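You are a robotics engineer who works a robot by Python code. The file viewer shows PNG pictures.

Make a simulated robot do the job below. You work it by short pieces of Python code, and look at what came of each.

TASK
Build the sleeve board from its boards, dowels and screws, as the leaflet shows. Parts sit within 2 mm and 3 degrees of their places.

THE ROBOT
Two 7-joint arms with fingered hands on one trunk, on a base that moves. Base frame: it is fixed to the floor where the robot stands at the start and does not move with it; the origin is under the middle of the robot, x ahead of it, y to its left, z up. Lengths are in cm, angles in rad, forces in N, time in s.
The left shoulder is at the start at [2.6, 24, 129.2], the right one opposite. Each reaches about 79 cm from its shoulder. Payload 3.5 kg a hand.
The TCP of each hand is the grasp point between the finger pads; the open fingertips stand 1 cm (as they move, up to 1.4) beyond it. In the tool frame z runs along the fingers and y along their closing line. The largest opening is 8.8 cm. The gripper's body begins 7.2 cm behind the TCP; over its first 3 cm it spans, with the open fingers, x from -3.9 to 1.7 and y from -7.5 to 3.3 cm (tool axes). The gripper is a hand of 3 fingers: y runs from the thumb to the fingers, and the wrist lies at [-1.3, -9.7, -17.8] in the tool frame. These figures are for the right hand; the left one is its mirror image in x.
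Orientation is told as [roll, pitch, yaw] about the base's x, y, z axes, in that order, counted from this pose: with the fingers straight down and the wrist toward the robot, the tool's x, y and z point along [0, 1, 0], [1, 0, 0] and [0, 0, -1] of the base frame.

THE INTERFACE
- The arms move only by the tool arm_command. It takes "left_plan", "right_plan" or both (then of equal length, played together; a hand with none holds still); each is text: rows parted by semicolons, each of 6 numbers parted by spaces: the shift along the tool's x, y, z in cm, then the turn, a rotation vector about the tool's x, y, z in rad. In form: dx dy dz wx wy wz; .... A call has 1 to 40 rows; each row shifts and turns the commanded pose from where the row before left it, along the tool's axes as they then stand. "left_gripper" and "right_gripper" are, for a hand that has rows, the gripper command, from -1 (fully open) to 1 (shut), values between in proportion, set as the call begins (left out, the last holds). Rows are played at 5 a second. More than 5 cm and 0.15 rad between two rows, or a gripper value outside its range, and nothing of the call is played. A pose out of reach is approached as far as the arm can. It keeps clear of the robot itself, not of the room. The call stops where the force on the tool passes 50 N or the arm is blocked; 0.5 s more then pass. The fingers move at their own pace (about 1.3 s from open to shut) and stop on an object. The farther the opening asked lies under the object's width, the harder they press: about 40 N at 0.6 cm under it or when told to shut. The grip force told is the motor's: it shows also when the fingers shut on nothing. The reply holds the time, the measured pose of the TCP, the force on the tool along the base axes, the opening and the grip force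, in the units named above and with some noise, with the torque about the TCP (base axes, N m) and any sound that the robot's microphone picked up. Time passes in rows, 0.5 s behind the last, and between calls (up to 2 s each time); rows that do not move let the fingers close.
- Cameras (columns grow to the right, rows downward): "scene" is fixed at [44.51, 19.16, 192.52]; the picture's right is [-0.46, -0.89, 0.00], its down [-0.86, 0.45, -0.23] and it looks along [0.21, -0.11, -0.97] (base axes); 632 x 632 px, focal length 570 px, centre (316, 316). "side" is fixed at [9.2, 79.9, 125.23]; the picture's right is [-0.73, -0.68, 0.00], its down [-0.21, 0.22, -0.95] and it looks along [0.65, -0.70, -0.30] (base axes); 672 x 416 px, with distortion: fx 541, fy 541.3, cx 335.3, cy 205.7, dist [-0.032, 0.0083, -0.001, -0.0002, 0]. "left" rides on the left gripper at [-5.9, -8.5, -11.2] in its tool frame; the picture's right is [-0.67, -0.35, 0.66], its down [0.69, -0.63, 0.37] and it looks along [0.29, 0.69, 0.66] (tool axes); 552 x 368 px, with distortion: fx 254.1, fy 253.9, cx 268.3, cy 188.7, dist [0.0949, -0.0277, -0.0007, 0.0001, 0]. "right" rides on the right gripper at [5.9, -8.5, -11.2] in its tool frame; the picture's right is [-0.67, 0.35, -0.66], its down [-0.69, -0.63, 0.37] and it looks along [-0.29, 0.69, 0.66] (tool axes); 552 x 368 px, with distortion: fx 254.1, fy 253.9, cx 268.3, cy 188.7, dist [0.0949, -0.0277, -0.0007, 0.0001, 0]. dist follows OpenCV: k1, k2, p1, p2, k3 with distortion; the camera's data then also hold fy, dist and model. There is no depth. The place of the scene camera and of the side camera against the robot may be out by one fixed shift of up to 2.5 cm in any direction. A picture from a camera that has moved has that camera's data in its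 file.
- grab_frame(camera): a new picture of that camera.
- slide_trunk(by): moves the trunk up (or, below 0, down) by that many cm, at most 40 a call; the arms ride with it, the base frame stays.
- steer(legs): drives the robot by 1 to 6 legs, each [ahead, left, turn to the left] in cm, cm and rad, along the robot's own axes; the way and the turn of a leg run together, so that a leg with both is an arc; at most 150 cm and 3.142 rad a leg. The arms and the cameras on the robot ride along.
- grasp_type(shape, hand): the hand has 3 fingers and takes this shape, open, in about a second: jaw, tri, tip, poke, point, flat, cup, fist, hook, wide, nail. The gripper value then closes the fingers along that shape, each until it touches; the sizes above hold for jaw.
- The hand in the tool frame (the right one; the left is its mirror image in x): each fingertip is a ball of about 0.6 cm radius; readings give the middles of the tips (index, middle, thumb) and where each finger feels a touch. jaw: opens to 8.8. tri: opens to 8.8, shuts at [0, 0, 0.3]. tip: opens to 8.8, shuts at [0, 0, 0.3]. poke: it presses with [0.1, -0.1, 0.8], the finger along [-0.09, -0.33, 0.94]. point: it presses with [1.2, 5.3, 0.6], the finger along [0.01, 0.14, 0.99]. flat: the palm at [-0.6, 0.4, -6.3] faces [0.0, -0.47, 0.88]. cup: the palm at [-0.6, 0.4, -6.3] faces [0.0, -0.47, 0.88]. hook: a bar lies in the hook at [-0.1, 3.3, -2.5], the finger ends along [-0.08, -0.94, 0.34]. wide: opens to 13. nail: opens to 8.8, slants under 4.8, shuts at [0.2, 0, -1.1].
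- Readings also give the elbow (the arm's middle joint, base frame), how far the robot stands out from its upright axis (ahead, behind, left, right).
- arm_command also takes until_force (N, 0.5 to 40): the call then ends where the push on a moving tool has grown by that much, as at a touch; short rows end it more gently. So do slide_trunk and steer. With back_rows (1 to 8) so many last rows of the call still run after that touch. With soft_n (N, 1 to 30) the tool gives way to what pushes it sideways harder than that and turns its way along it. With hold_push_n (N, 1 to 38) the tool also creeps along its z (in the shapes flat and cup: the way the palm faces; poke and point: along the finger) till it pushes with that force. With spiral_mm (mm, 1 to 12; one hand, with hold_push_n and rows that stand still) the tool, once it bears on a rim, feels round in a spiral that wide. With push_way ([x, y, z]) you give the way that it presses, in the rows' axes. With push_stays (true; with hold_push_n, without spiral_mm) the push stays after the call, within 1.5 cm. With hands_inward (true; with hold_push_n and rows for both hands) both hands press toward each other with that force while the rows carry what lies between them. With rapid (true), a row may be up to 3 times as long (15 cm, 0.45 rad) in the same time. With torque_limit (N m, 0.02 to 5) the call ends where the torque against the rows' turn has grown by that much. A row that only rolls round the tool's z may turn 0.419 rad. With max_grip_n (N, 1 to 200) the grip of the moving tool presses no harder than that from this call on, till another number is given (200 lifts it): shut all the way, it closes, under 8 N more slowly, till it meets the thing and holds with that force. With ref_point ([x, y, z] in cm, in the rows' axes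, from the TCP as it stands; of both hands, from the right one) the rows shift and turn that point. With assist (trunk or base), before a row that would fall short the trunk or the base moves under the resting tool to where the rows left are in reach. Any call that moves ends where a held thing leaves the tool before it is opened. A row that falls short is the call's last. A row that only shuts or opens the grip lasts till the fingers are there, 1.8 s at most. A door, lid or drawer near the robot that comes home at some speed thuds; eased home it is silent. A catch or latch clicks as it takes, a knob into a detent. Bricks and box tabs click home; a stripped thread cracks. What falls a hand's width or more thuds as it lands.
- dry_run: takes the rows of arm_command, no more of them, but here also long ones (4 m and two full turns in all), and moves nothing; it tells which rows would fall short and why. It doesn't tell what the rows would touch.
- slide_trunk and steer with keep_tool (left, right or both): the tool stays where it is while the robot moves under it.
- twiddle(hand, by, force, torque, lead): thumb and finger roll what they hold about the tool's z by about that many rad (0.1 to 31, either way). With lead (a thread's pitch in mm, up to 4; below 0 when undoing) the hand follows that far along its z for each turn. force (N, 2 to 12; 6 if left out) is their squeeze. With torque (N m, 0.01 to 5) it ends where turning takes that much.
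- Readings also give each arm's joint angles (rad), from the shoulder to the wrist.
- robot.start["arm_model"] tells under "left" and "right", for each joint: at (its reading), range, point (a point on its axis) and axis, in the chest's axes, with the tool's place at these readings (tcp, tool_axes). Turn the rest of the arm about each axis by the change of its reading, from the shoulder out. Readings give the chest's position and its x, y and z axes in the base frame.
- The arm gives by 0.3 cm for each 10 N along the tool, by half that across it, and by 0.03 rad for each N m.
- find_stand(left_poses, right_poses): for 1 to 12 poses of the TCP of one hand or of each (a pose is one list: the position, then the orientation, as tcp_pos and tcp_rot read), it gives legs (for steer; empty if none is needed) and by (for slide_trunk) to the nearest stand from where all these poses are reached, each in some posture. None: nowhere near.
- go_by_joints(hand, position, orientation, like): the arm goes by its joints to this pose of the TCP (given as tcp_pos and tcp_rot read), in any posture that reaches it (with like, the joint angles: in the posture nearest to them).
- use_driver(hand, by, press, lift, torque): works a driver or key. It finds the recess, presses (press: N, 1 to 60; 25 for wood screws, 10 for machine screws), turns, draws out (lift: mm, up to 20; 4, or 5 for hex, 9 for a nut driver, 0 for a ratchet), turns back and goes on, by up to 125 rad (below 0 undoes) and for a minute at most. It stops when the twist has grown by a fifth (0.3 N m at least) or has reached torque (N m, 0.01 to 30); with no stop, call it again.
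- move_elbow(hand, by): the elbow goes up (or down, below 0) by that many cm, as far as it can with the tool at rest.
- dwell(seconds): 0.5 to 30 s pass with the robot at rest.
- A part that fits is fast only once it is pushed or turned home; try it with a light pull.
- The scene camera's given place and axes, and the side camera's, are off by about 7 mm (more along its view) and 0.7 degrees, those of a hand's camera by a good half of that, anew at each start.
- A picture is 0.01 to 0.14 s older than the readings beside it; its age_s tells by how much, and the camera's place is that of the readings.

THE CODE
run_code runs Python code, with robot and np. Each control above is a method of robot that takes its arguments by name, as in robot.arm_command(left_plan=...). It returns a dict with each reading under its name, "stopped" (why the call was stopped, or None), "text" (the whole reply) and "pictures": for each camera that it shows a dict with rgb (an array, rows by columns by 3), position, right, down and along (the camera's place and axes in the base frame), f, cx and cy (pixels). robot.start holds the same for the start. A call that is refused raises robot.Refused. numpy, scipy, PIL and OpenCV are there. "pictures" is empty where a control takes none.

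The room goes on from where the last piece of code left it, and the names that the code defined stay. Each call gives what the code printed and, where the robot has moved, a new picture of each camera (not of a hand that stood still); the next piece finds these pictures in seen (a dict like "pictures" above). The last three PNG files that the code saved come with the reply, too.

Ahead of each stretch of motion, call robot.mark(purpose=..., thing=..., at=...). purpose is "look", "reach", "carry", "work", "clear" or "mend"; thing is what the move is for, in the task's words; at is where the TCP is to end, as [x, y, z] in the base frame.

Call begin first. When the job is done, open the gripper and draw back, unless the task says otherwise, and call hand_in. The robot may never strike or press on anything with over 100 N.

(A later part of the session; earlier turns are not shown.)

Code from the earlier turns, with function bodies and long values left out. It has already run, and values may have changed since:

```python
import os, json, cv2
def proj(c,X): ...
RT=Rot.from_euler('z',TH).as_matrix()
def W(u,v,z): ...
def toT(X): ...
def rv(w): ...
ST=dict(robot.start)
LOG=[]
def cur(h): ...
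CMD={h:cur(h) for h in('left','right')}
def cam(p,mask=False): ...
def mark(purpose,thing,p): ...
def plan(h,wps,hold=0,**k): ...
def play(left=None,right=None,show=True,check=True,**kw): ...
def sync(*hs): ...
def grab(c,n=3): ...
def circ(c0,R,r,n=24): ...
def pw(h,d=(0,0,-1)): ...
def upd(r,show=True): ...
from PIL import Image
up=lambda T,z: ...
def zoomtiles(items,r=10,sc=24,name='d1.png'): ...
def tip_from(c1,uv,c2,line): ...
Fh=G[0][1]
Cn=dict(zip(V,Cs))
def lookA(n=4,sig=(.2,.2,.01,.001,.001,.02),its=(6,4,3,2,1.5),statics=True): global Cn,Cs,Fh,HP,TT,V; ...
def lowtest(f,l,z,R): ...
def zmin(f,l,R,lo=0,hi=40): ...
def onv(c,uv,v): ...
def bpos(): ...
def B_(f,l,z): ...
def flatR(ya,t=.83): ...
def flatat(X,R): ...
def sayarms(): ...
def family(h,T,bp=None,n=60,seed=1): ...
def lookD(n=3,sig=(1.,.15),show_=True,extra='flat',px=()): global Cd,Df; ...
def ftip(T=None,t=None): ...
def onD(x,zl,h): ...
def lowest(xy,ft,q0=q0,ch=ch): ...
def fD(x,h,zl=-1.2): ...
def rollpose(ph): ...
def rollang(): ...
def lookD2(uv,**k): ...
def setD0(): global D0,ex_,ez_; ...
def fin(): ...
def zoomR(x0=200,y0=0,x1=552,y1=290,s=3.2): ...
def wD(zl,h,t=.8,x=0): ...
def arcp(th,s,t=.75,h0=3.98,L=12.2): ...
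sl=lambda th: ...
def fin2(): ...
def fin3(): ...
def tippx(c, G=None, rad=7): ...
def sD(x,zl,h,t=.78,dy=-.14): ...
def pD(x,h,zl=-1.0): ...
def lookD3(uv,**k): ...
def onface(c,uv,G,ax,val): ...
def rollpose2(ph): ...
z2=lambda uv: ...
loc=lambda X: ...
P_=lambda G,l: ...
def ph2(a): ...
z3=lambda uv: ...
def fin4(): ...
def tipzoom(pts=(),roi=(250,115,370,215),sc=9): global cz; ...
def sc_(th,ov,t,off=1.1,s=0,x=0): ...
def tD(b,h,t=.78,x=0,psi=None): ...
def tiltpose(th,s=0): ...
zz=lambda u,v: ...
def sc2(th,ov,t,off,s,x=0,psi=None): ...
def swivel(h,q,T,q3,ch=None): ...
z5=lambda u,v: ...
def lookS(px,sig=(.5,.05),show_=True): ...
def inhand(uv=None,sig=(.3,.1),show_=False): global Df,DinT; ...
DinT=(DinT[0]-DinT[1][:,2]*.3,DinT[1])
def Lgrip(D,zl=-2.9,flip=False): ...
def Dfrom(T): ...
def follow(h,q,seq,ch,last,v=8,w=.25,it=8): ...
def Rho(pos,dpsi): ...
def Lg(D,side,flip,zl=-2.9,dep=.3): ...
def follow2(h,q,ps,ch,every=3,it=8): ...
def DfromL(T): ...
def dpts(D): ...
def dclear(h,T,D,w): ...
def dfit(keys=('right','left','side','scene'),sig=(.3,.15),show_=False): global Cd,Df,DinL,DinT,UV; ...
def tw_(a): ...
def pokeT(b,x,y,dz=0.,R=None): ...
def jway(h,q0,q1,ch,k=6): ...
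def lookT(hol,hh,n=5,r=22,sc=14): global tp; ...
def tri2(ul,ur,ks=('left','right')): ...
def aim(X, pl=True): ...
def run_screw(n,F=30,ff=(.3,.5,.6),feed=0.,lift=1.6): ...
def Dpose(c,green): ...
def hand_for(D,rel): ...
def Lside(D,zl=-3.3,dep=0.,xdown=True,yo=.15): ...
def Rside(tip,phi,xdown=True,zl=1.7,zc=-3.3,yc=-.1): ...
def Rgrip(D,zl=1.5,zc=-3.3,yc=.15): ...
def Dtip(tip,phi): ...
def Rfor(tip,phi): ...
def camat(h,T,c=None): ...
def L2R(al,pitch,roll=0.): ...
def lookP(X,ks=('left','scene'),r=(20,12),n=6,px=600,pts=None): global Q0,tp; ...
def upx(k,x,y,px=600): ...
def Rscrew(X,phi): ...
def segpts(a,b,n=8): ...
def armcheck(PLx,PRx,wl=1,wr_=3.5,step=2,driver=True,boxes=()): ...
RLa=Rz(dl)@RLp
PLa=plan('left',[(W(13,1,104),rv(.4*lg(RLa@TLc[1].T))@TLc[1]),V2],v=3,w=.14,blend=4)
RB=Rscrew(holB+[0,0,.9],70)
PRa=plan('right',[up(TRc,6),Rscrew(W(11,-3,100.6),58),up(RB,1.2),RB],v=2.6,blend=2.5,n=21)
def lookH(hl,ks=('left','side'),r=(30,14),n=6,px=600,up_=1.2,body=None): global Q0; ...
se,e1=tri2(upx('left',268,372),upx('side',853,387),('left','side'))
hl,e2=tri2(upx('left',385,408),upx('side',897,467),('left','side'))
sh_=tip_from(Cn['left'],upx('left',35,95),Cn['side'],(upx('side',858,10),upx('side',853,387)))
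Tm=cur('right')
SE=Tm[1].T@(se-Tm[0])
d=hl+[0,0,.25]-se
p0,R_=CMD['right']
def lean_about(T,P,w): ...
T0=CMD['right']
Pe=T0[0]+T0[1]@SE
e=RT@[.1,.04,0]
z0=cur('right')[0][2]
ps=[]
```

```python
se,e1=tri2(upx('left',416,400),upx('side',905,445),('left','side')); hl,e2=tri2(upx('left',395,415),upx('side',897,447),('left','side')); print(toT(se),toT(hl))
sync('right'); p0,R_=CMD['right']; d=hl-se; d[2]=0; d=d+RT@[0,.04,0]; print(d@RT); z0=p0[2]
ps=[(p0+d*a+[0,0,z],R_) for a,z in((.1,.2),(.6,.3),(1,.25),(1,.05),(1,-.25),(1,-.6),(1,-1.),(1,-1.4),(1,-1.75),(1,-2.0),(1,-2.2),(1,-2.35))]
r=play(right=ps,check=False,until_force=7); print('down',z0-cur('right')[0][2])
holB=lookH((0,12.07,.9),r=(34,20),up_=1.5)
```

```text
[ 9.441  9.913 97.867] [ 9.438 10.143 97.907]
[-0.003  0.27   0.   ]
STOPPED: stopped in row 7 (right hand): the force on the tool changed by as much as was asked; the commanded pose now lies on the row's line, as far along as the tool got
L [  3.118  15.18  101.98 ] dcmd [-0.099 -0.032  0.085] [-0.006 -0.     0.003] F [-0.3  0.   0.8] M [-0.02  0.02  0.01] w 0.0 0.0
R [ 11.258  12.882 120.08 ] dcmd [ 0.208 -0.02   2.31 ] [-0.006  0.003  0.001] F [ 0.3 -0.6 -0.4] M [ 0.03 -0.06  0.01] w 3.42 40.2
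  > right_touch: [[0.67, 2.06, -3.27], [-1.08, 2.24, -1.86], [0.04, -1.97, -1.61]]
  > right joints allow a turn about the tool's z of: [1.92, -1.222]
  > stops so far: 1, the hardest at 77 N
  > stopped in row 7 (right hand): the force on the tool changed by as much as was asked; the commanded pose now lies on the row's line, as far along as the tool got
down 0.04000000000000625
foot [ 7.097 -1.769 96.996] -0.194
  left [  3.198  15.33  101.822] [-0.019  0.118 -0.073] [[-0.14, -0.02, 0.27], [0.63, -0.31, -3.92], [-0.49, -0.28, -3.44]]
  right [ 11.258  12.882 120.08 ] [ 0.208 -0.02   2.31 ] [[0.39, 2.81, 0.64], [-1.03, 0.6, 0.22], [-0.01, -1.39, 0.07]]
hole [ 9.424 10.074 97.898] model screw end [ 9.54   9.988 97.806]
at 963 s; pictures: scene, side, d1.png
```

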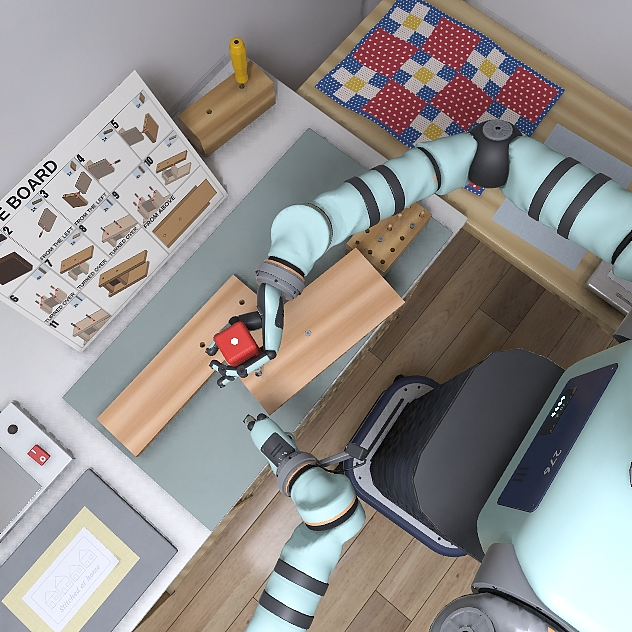

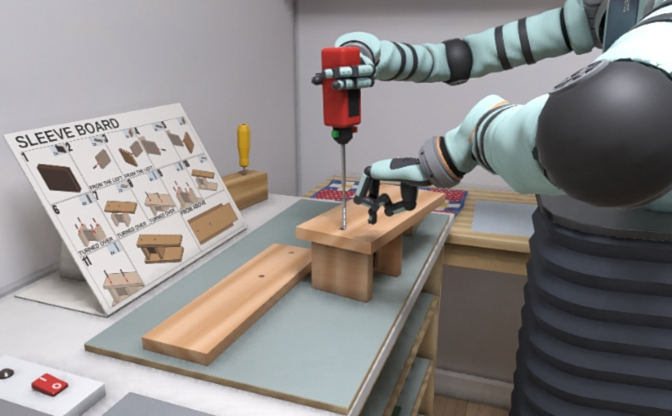

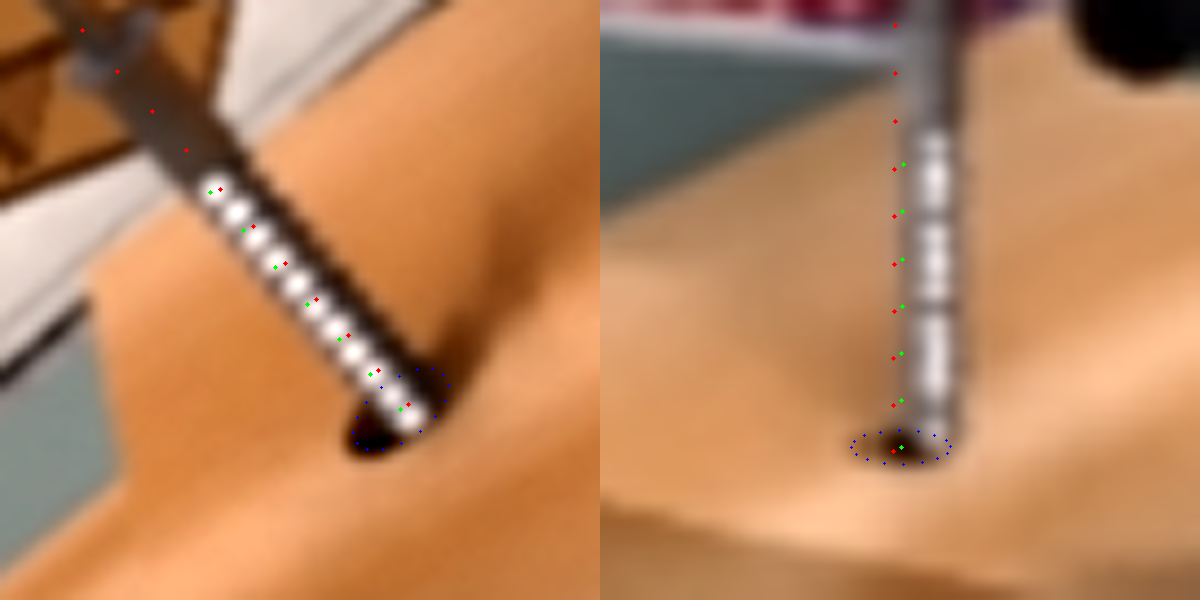

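```python
se,e1=tri2(upx('left',416,420),upx('side',935,448),('left','side')); print(toT(se),e1)
sync('right'); p0,R_=CMD['right']; d=hl-se; d[2]=0; print(d@RT)
r=play(right=[(p0+d*a+[0,0,z],R_) for a,z in((.05,.2),(.5,.35),(.9,.35),(1,.35))],check=False)
holB=lookH((0,12.07,.9),r=(22,12),up_=.6)
```

```text
[ 9.077 10.036 97.923] 0.0012265993628427009
[0.36  0.106 0.   ]
L [  3.068  15.191 101.99 ] dcmd [-0.149 -0.021  0.095] [-0.006 -0.     0.003] F [0.5 0.1 0.5] M [-0.    0.02 -0.02] w 0.0 0.0
R [ 11.434  12.786 120.47 ] dcmd [-0.184 -0.203  0.04 ] [ 0.004 -0.002  0.001] F [-0.3  0.5 -4.1] M [ 0.15 -0.04  0.  ] w 3.42 39.7
  > right_touch: [[0.67, 2.09, -3.38], [-1.09, 2.17, -1.93], [-0.15, -2.02, -1.58]]
  > right joints allow a turn about the tool's z of: [1.92, -1.222]
  > stops so far: 1, the hardest at 77 N
foot [ 7.1   -1.772 96.994] -0.194
  left [  3.172  15.336 101.828] [-0.045  0.124 -0.067] [[-0.14, -0.02, 0.27], [0.63, -0.31, -3.92], [-0.49, -0.28, -3.44]]
  right [ 11.434  12.786 120.47 ] [-0.184 -0.203  0.04 ] [[0.39, 2.81, 0.64], [-1.03, 0.6, 0.22], [-0.05, -1.44, -0.01]]
hole [ 9.426 10.072 97.899] model screw end [ 9.756  9.971 98.183]
at 965 s; pictures: scene, right, side, d1.png
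```

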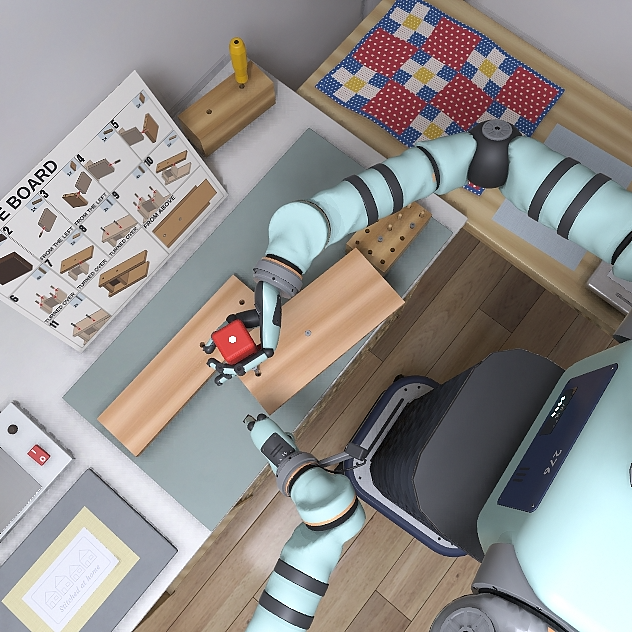

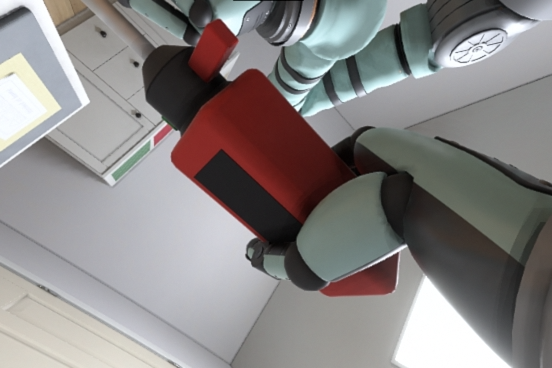

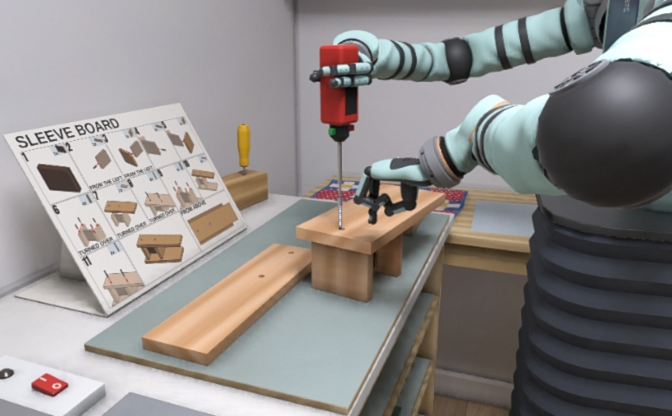

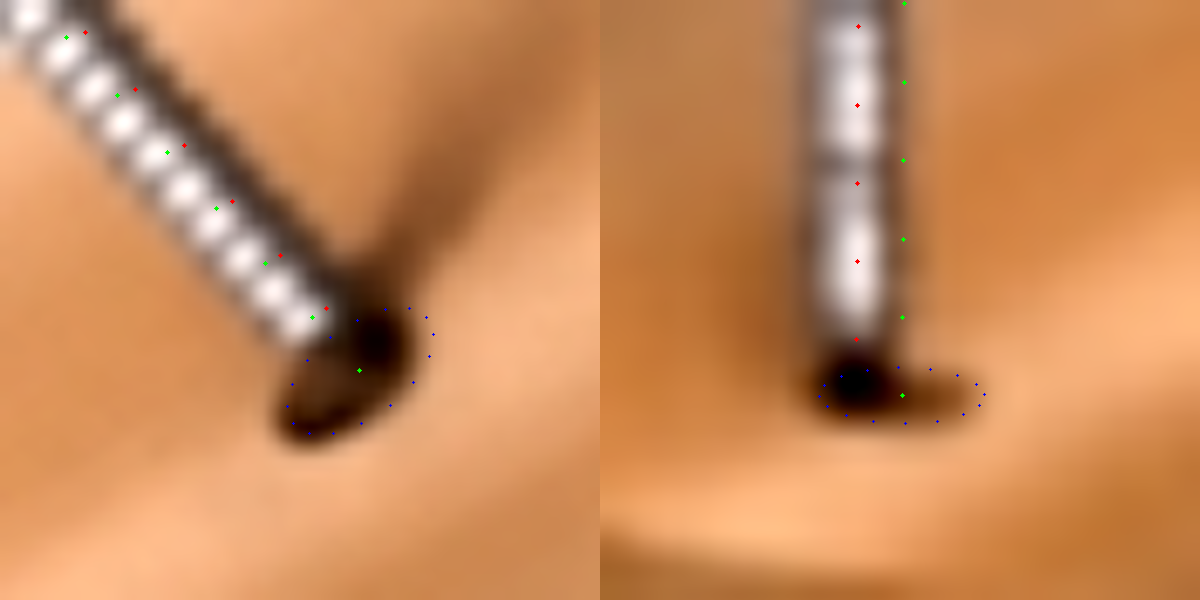

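```python
se,e1=tri2(upx('left',328,335),upx('side',855,362),('left','side')); hl,e2=tri2(upx('left',349,378),upx('side',897,397),('left','side')); print(toT(se),e1,toT(hl),e2)
p0,R_=CMD['right']; d=hl-se; d[2]=-.08; print(d@RT)
r=play(right=[(p0+d*a,R_) for a in(.5,1)],check=False)
holB=lookH((0,12.07,.9),r=(22,12),up_=.6)
```

```text
[ 9.725 10.068 98.064] 0.02314762970421535 [ 9.43  10.145 97.909] 0.008170006763985214
[-0.295  0.078 -0.08 ]
L [  3.064  15.181 102.   ] dcmd [-0.153 -0.031  0.105] [-0.006 -0.     0.003] F [ 1.  -0.7 -0.1] M [-0.03 -0.01 -0.03] w 0.0 0.0
R [ 11.114  12.954 120.3  ] dcmd [-0.209 -0.112 -0.05 ] [ 0.004 -0.002  0.001] F [ 0.7 -0.4 -2.4] M [ 0.11 -0.05 -0.01] w 3.42 39.9
  > right_touch: [[0.76, 2.15, -3.39], [-1.08, 2.27, -1.89], [-0.18, -2.01, -1.64]]
  > right joints allow a turn about the tool's z of: [1.92, -1.222]
  > stops so far: 1, the hardest at 77 N
foot [ 7.099 -1.77  96.993] -0.194
  left [  3.158  15.327 101.834] [-0.059  0.115 -0.061] [[-0.14, -0.02, 0.27], [0.63, -0.31, -3.92], [-0.49, -0.28, -3.44]]
  right [ 11.114  12.954 120.3  ] [-0.209 -0.112 -0.05 ] [[0.39, 2.81, 0.64], [-1.03, 0.6, 0.22], [-0.05, -1.44, -0.01]]
hole [ 9.425 10.074 97.898] model screw end [ 9.436 10.139 98.013]
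at 966 s; pictures: scene, right, side, d1.png
```

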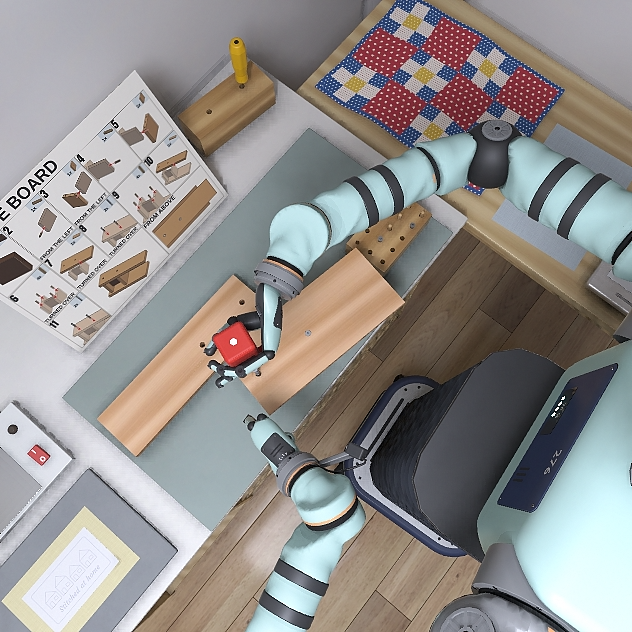

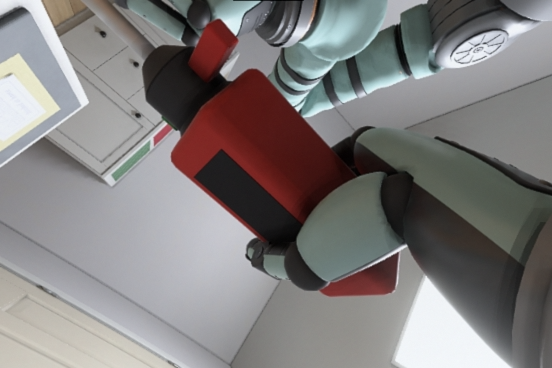

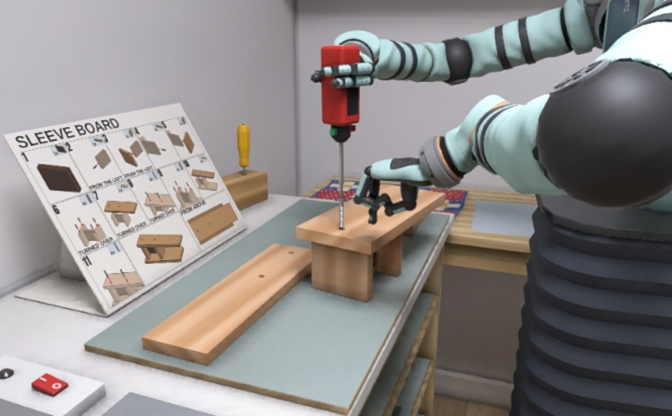

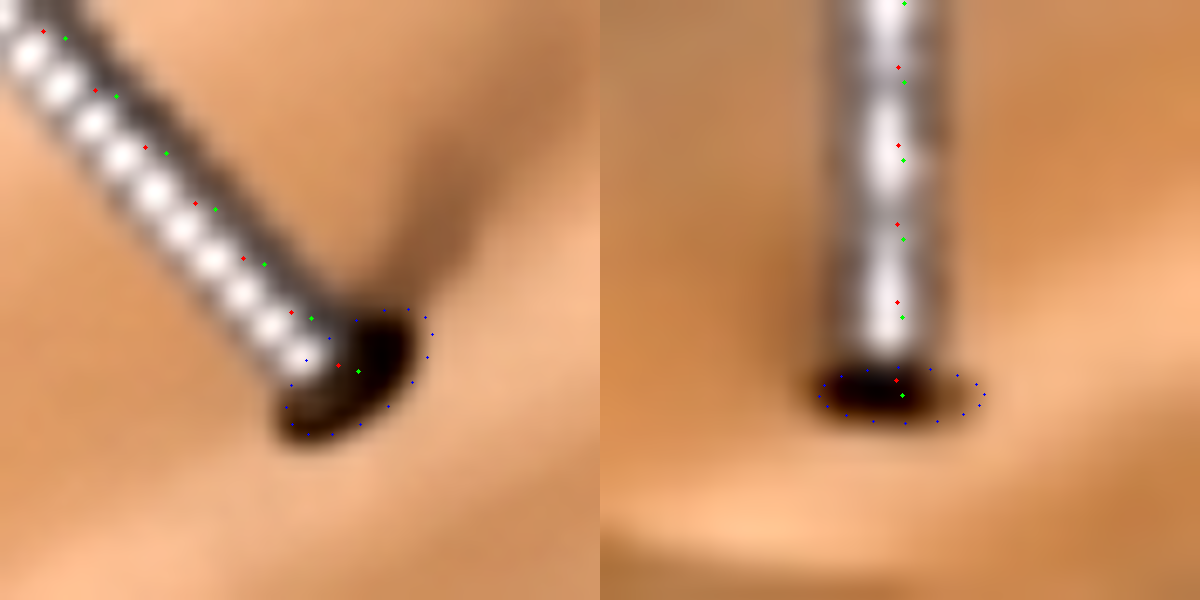

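```python
p0,R_=CMD['right']; d=RT@[-.05,-.04,0]; z0=cur('right')[0][2]
ps=[(p0+d-[0,0,z],R_) for z in(.06,.16,.3,.46,.65,.9,1.2,1.5,1.8,2.0,2.15,2.3)]
r=play(right=ps,check=False,until_force=5); print('down',z0-cur('right')[0][2])
holB=lookH((0,12.07,.9),r=(34,20),up_=1.5)
```

```text
L [  3.025  15.166 102.01 ] dcmd [-0.192 -0.046  0.115] [-0.006 -0.     0.003] F [-0.4 -0.1  0.1] M [ 0.03 -0.02  0.05] w 0.0 0.0
R [ 10.87   12.993 118.19 ] dcmd [-0.403 -0.033  0.14 ] [ 0.002 -0.002  0.002] F [0.4 0.2 1.1] M [-0.02 -0.   -0.02] w 3.39 40.0
  > right_touch: [[0.59, 2.13, -3.37], [-1.1, 2.31, -1.9], [-0.07, -1.99, -1.58]]
  > right joints allow a turn about the tool's z of: [1.92, -1.222]
  > stops so far: 1, the hardest at 77 N
down 2.1099999999999994
foot [ 7.1   -1.774 96.991] -0.194
  left [  3.127  15.316 101.845] [-0.09   0.104 -0.05 ] [[-0.14, -0.02, 0.27], [0.63, -0.31, -3.92], [-0.49, -0.28, -3.44]]
  right [ 10.87   12.993 118.19 ] [-0.403 -0.033  0.14 ] [[0.39, 2.81, 0.64], [-1.03, 0.6, 0.22], [-0.1, -1.28, 0.0]]
hole [ 9.426 10.069 97.896] model screw end [ 9.206 10.147 95.906]
at 968 s; pictures: scene, right, side, d1.png
```

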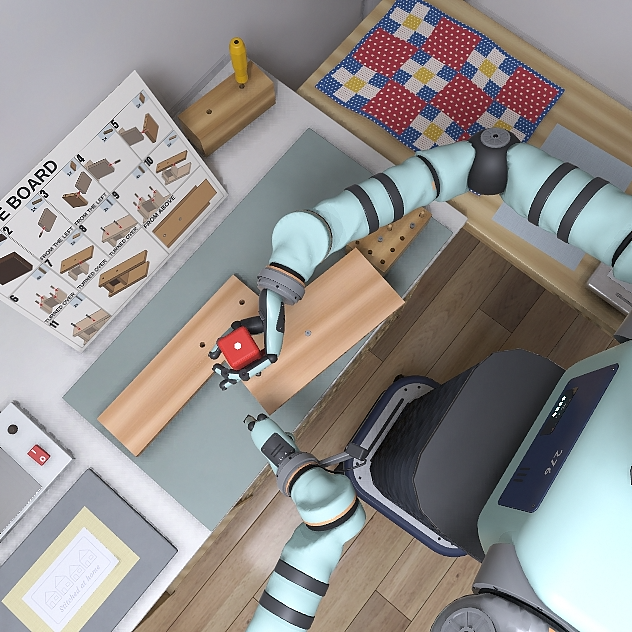

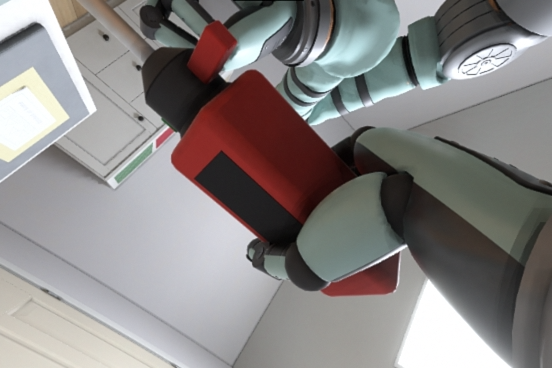

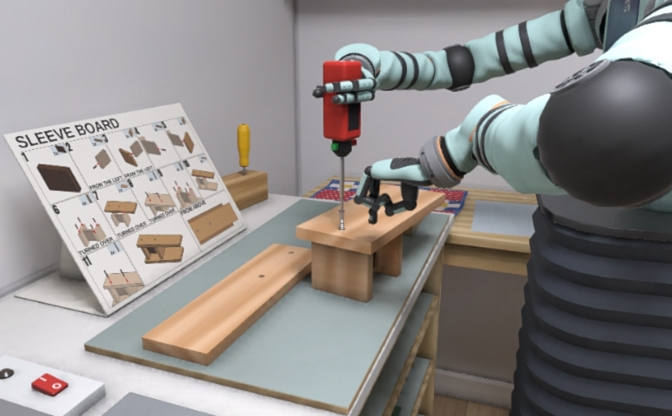

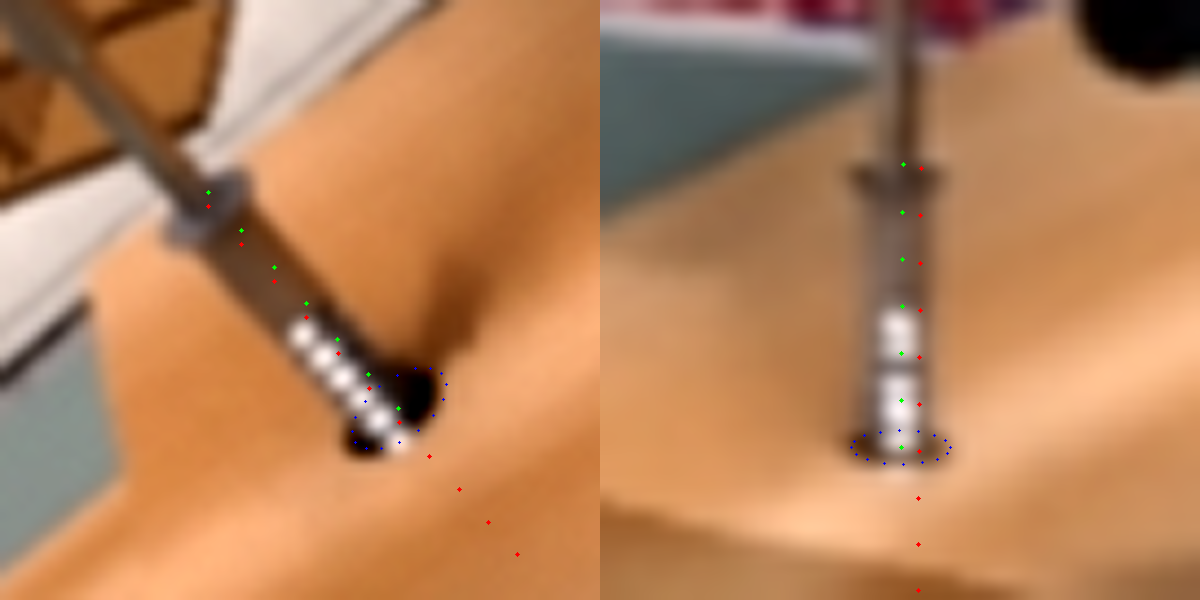

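```python
PA=pokeT(Fh,-.7,1.27,R=RLa)
PLa=plan('left',[(W(2.5,7,101.5),RLa),up(PA,2),up(PA,.2)],v=2.6,blend=2)
armcheck(PLa,[CMD['right']],step=3)
mark('work','foot: hold it down',PA[0])
r=play(left=PLa,check=False,show=False)
if not r.get('stopped'): r=play(left=[CMD['left']]*7,check=False,hold_push_n=37,push_way=pw('left'),push_stays=True); sync('left')
Df=Dfrom(cur('right')); dfit(keys=('right','side','scene'),sig=(.4,.1)); print(DinT[0],toT(P_(Df,(0,0,-16.7))))
```

```text
0 arms 4.9 err 0.00 0.00 [ 0.67  1.16 -1.18  2.45  0.39 -1.49  2.03] [ 1.16  0.48 -1.07  1.44 -0.71  0.73  0.02] []
3 arms 3.7 err 0.00 0.00 [ 0.67  0.9  -1.19  2.42  0.46 -1.76  2.06] [ 1.16  0.48 -1.07  1.44 -0.71  0.73  0.02] []
6 arms 4.5 err 0.00 0.00 [ 0.73  0.63 -1.19  2.25  0.5  -1.88  2.05] [ 1.16  0.48 -1.07  1.44 -0.71  0.73  0.02] []
9 arms 6.6 err 0.00 0.00 [ 0.74  0.55 -1.23  2.12  0.44 -1.83  2.05] [ 1.16  0.48 -1.07  1.44 -0.71  0.73  0.02] []
every row is in reach
L [ 6.07  -0.266 98.5  ] dcmd [-0.315 -0.054 -0.443] [-0.009 -0.021 -0.001] F [-2.9  1.4 36. ] M [ 0.05 -0.23  0.04] w 0.0 0.1
R [ 10.785  12.844 118.21 ] dcmd [-0.488 -0.182  0.16 ] [ 0.002 -0.005  0.001] F [-0.2 -0.8 -2.3] M [ 0.07 -0.05  0.18] w 3.38 40.1
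  > left_touch: [[0.12, 0.41, 0.81], -, -]
  > right_touch: [[0.68, 2.12, -3.35], [-1.14, 2.32, -2.04], [-0.1, -1.87, -1.51]]
  > left joints allow a turn about the tool's z of: [1.571, -1.047]
  > stops so far: 1, the hardest at 77 N
   right tips on driver [[4.26, 2.43, 0.82], [3.72, 0.2, 2.17], [3.31, -1.64, 1.26]] in tool [[0.39, 2.81, 0.64], [-1.03, 0.6, 0.22], [-0.18, -1.31, 0.02]]
   driver [  9.44    9.79  117.119] yaw 1.239 axis [-0.023  0.025  0.999]
[ 1.31  -0.014 -3.345] [  9.824   9.366 100.429]
at 973 s; pictures: scene, left, side
```

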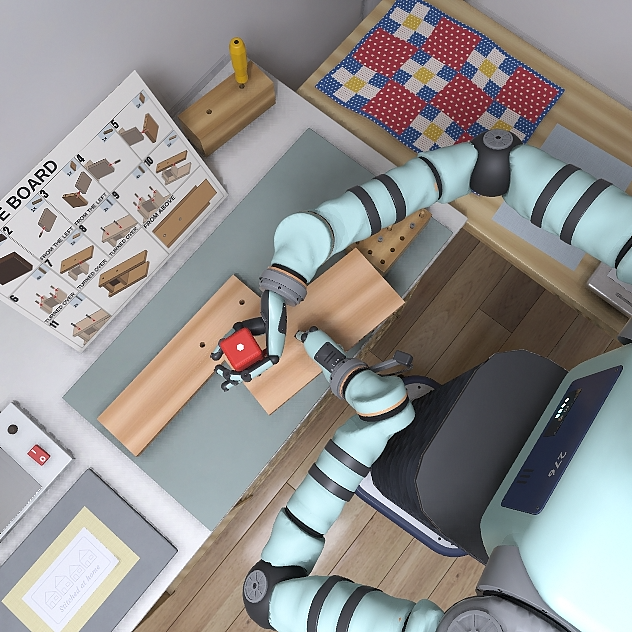

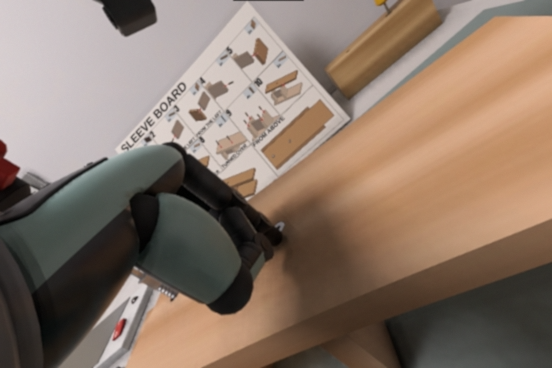

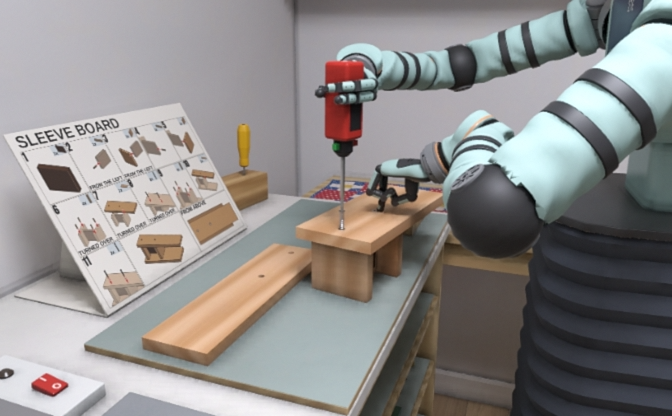

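```python
mark('work','screw through the foot into the outer post',CMD['right'][0]-[0,0,3])
r,a,z0,z1=run_screw(27,F=29,ff=(.2,.35,.4))
print('down %.2f'%(z0-z1),a['clock'],a['right_contact_force'],a.get('right_mean force'),a['right_ft_torque'],a['right_fingertips'],a.get('right_touch'),r.get('stopped'),r.get('heard'),'left',a['left_contact_force'])
if r.get('heard') and 'click' in str(r.get('heard')):
    p1,R_=CMD['right']; r2=play(right=[(p1+[0,0,z],R_) for z in(.4,.9,1.5,2.1,2.6,2.8)],check=False); sync('right'); print(ST['right_fingertips'],r2.get('heard'))
Df=Dfrom(cur('right')); dfit(keys=('right','side','scene'),sig=(.4,.25)); print(DinT[0],np.round(DinT[1],2))
holB=lookH((0,12.07,.9),ks=('side','scene'),r=(20,14),up_=.5)
```

```text
down 3.13 979.0 [0.1, -0.2, 16.8] [-0.6, -0.4, 17.96] [-0.56, 0.05, 1.19] [[0.36, 2.88, 0.61], [-1.11, 0.45, -0.07], [-0.5, -1.35, -0.05]] [[0.51, 2.25, -1.97], [-1.44, 2.18, -2.05], [-0.32, -1.77, -1.54]] None None left [3.5, -1.3, 35.8]
   right tips on driver [[4.59, 2.14, 0.48], [3.59, -0.21, 1.9], [3.22, -1.94, 1.21]] in tool [[0.36, 2.88, 0.61], [-1.11, 0.45, -0.07], [-0.5, -1.35, -0.05]]
   driver [  9.155   9.805 114.241] yaw 1.370 axis [-0.036 -0.001  0.999]
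[ 1.081 -0.104 -3.445] [[-0.08  0.06 -0.99]
 [ 0.19  0.98  0.04]
 [ 0.98 -0.18 -0.09]]
foot [ 7.052 -1.772 96.989] -0.205
  left [ 6.239 -0.186 98.448] [ 0.169  0.08  -0.052] [[-0.2, -0.12, 0.21], [0.63, -0.31, -3.92], [-0.49, -0.28, -3.44]]
  right [ 10.363  13.078 115.08 ] [-0. -0.  0.] [[0.36, 2.88, 0.61], [-1.11, 0.45, -0.07], [-0.5, -1.35, -0.05]]
hole [ 9.504 10.047 97.878] model screw end [ 8.69   9.958 92.833]
at 979 s; pictures: scene, right, side, d1.png
```

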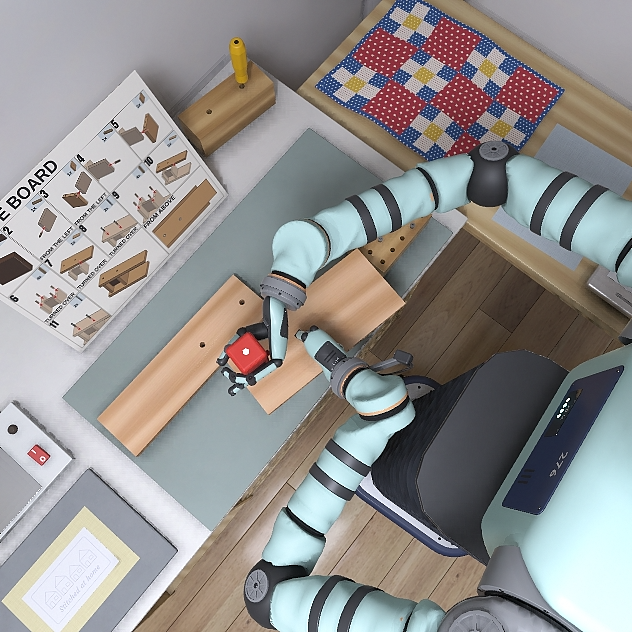

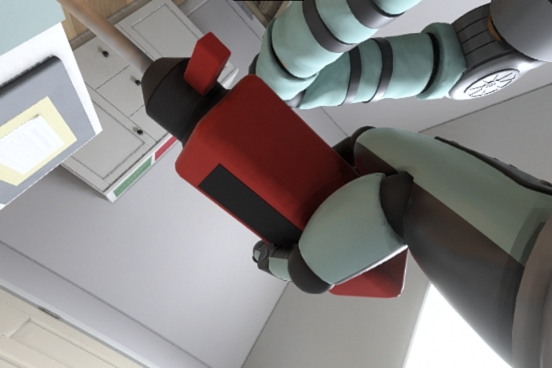

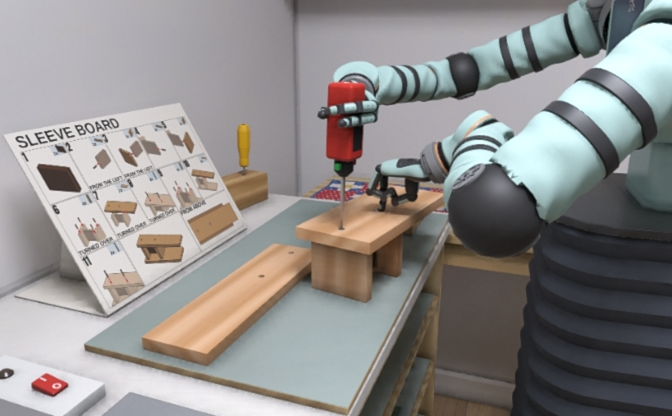

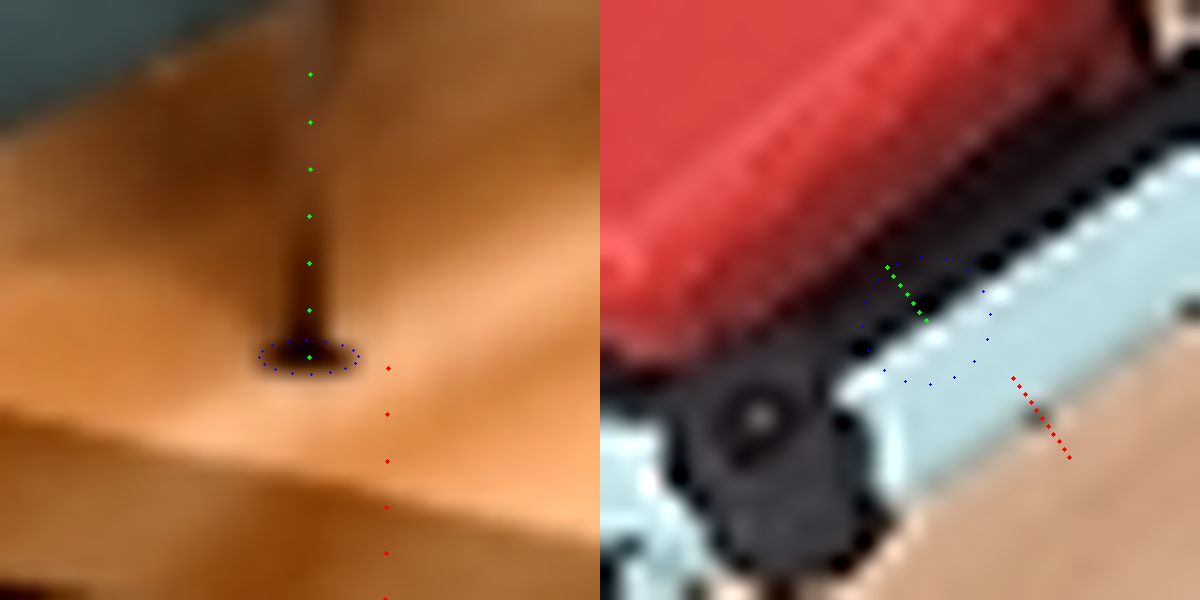

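```python
r,a,z0,z1=run_screw(6,F=32,ff=(.15,.3,.35))
print('down %.2f'%(z0-z1),a['clock'],a['right_contact_force'],a.get('right_mean force'),a['right_ft_torque'],a['right_fingertips'],a.get('right_touch'),r.get('stopped'),r.get('heard'),'left',a['left_contact_force'])
p1,R_=CMD['right']; mark('clear','driver off the screw',p1+[0,0,3]); r2=play(right=[(p1+[0,0,z],R_) for z in(.5,1.1,1.8,2.5,3.0,3.2)],check=False); sync('right'); print(ST['right_fingertips'],r2.get('heard'))
Df=Dfrom(cur('right')); dfit(keys=('right','side','scene'),sig=(.4,.25)); print(DinT[0],np.round(DinT[1],2))
holB=lookH((0,12.07,.9),ks=('side','scene'),r=(20,14),up_=.5)
```

```text
down 0.23 980.9 [-1.2, -0.7, 27.5] [-1.76, -0.1, 29.29] [-0.93, 0.1, 1.35] [[0.22, 2.87, 0.64], [-1.11, 0.45, -0.07], [-0.58, -1.17, -0.1]] [[0.53, 2.39, -2.16], [-1.37, 2.26, -2.12], [-0.42, -1.69, -1.5]] None None left [2.0, -0.7, 35.7]
L [ 6.139 -0.307 98.56 ] dcmd [ 0.07  -0.041  0.06 ] [0. 0. 0.] F [ 1.3 -1.4 37.3] M [-0.02 -0.14 -0.01] w 0.0 0.1
R [ 10.882  13.097 116.97 ] dcmd [ 0.589  0.032 -1.08 ] [ 0.005 -0.007 -0.004] F [ 0.3 -0.5 -3. ] M [ 0.09 -0.09  0.  ] w 3.39 40.2
  > left_touch: [[0.11, 0.15, 0.63], -, -]
  > right_touch: [[0.65, 2.3, -2.09], [-1.32, 2.24, -2.14], [-0.21, -1.79, -1.66]]
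  > right joints allow a turn about the tool's z of: [1.396, -1.222]
  > stops so far: 1, the hardest at 77 N
[[0.44, 2.91, 0.69], [-1.11, 0.45, -0.07], [-0.14, -1.24, -0.09]] None
   right tips on driver [[4.63, 2.27, 0.41], [3.67, -0.1, 1.99], [3.29, -1.74, 1.0]] in tool [[0.44, 2.91, 0.69], [-1.11, 0.45, -0.07], [-0.14, -1.24, -0.09]]
   driver [  9.548   9.906 115.923] yaw 1.298 axis [-0.029 -0.044  0.999]
[ 1.267 -0.042 -3.472] [[-0.11  0.03 -0.99]
 [ 0.15  0.99  0.02]
 [ 0.98 -0.15 -0.11]]
foot [ 6.997 -1.833 96.986] -0.236
  left [ 6.288 -0.234 98.462] [ 0.218  0.032 -0.038] [[-0.29, -0.12, 0.18], [0.63, -0.31, -3.92], [-0.49, -0.28, -3.44]]
  right [ 10.882  13.097 116.97 ] [-0. -0.  0.] [[0.44, 2.91, 0.69], [-1.11, 0.45, -0.07], [-0.14, -1.24, -0.09]]
hole [ 9.812  9.906 97.868] model screw end [ 9.298 10.314 94.672]
at 983 s; pictures: scene, right, side, d1.png
```

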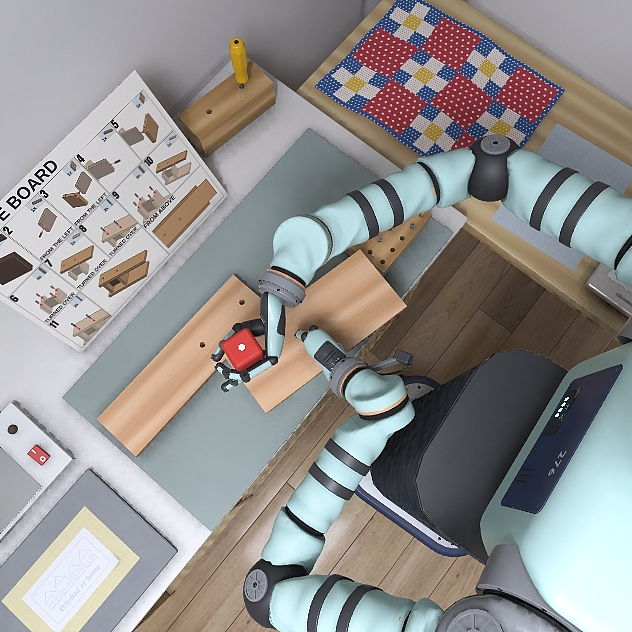

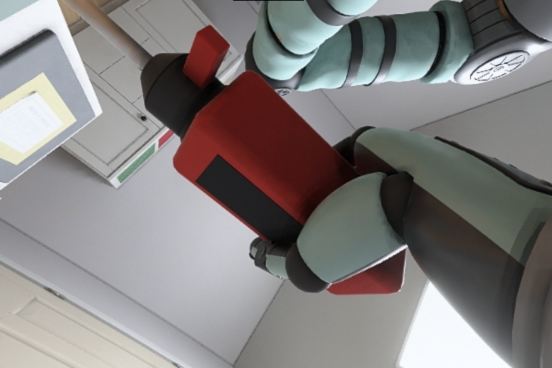

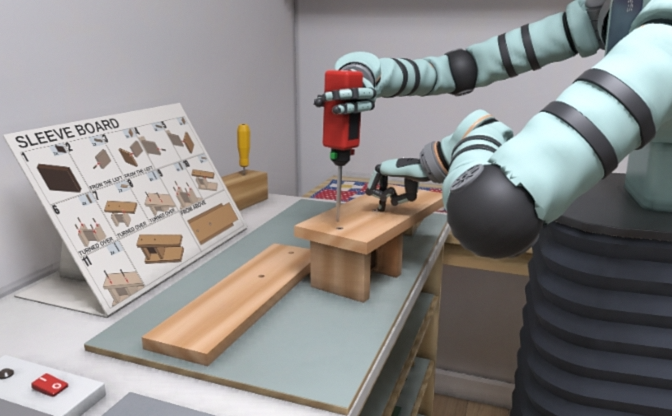

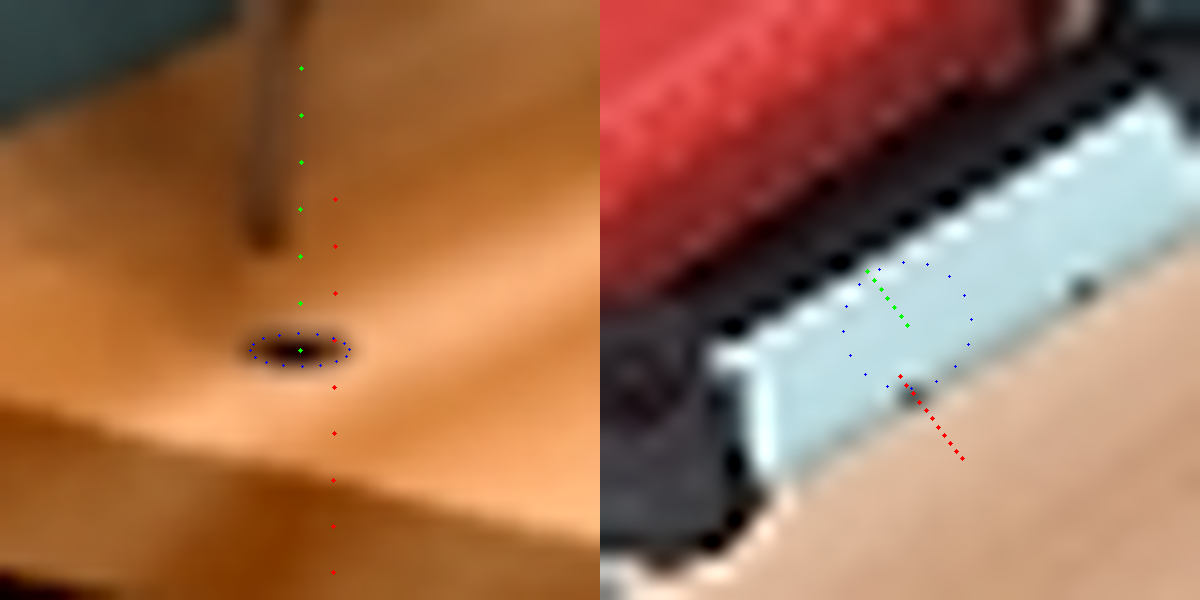

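```python
for e in LOG[-4:]:
    print([l for l in e['text'].split('\n') if not l.startswith(('left_','right_','chest','stands','trunk','robot x'))])
i=[k for k,e in enumerate(LOG) if abs(e['clock']-904)<.1][0]; print([l for l in LOG[i]['text'].split('\n') if not l.startswith(('left_','right_','chest','stands','trunk','robot x'))])
c=cam(grab('side',8)); zoomtiles([(c,proj(c,P_(Fh,(0,12.07,.9)))[0],None)],r=12,sc=25)
```

```text
['clock: 973.0', "left joints allow a turn about the tool's z of: [1.571, -1.047]", 'stops so far: 1, the hardest at 77 N']
['clock: 979.0', "right joints allow a turn about the tool's z of: [1.222, -1.222]", 'stops so far: 1, the hardest at 77 N']
['clock: 980.9', "right joints allow a turn about the tool's z of: [1.222, -1.222]", 'stops so far: 1, the hardest at 77 N']
['clock: 983.4', "right joints allow a turn about the tool's z of: [1.396, -1.222]", 'stops so far: 1, the hardest at 77 N']
['clock: 904.0', "right joints allow a turn about the tool's z of: [0.873, -2.443]", 'heard: click', 'stops so far: 1, the hardest at 77 N']
(328, 216)
at 983 s; pictures: d1.png
```

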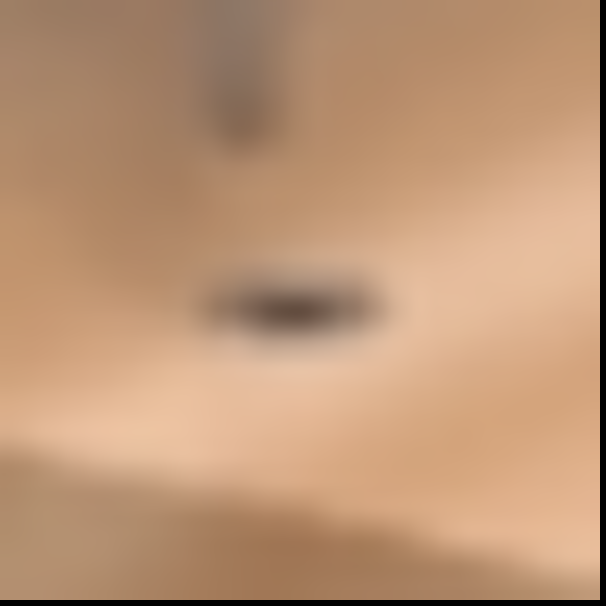

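```python
sync(); TLc=CMD['left']; V2b=(W(1.5,13.5,101.6),RLa)
PLa=plan('left',[up(TLc,3.4),(W(2.,7,102.3),RLa),V2b],v=2.6,blend=2)
armcheck(PLa,[CMD['right']],step=3)
mark('clear','foot (left finger lets go)',V2b[0])
r=play(left=PLa,check=False); sync('left')
lookA(8); c=Cn['left']
zoomtiles([(c,proj(c,P_(Fh,(0,y,.9)))[0],circ(P_(Fh,(0,y,.9)),np.eye(3),.5,12)) for y in(1.27,12.07)],r=15,sc=20)
```

```text
0 arms 6.4 err 0.00 0.00 [ 0.74  0.55 -1.24  2.13  0.4  -1.81  2.06] [ 1.13  0.46 -1.07  1.42 -0.72  0.73 -0.01] []
3 arms 4.1 err 0.00 0.00 [ 0.7   0.66 -1.16  2.3   0.5  -1.89  2.04] [ 1.13  0.46 -1.07  1.42 -0.72  0.73 -0.01] []
6 arms 3.8 err 0.00 0.00 [ 0.62  0.92 -1.14  2.45  0.45 -1.75  2.02] [ 1.13  0.46 -1.07  1.42 -0.72  0.73 -0.01] []
9 arms 4.9 err 0.00 0.00 [ 0.58  1.1  -1.13  2.48  0.38 -1.56  2.  ] [ 1.13  0.46 -1.07  1.42 -0.72  0.73 -0.01] []
every row is in reach
L [  1.567  13.525 100.16 ] dcmd [ 0.067  0.025 -1.44 ] [ 0.005  0.021 -0.   ] F [-0.2 -0.6  0.9] M [ 0.06 -0.01  0.01] w 0.0 0.0
R [ 11.283  13.121 116.77 ] dcmd [ 0.402  0.025 -0.2  ] [-0.     0.002 -0.002] F [ 0.4 -0.1 -3.2] M [ 0.1  -0.04  0.01] w 3.39 39.5
  > right_touch: [[0.6, 2.37, -2.04], [-1.36, 2.19, -2.14], [-0.05, -1.9, -1.71]]
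  > left joints allow a turn about the tool's z of: [2.793, -1.396]
  > stops so far: 1, the hardest at 77 N
foot [ 6.997 -1.83  96.988] -0.236
  left [  1.695  13.682 100.017] [ 0.128  0.157 -0.143] [[-0.21, 0.0, 0.34], [0.63, -0.31, -3.92], [-0.49, -0.28, -3.44]]
  right [ 11.283  13.121 116.77 ] [ 0.402  0.025 -0.2  ] [[0.44, 2.91, 0.69], [-1.03, 0.28, -0.12], [-0.17, -1.2, -0.01]]
(419, 60) (289, 151)
at 986 s; pictures: scene, left, side, d1.png
```

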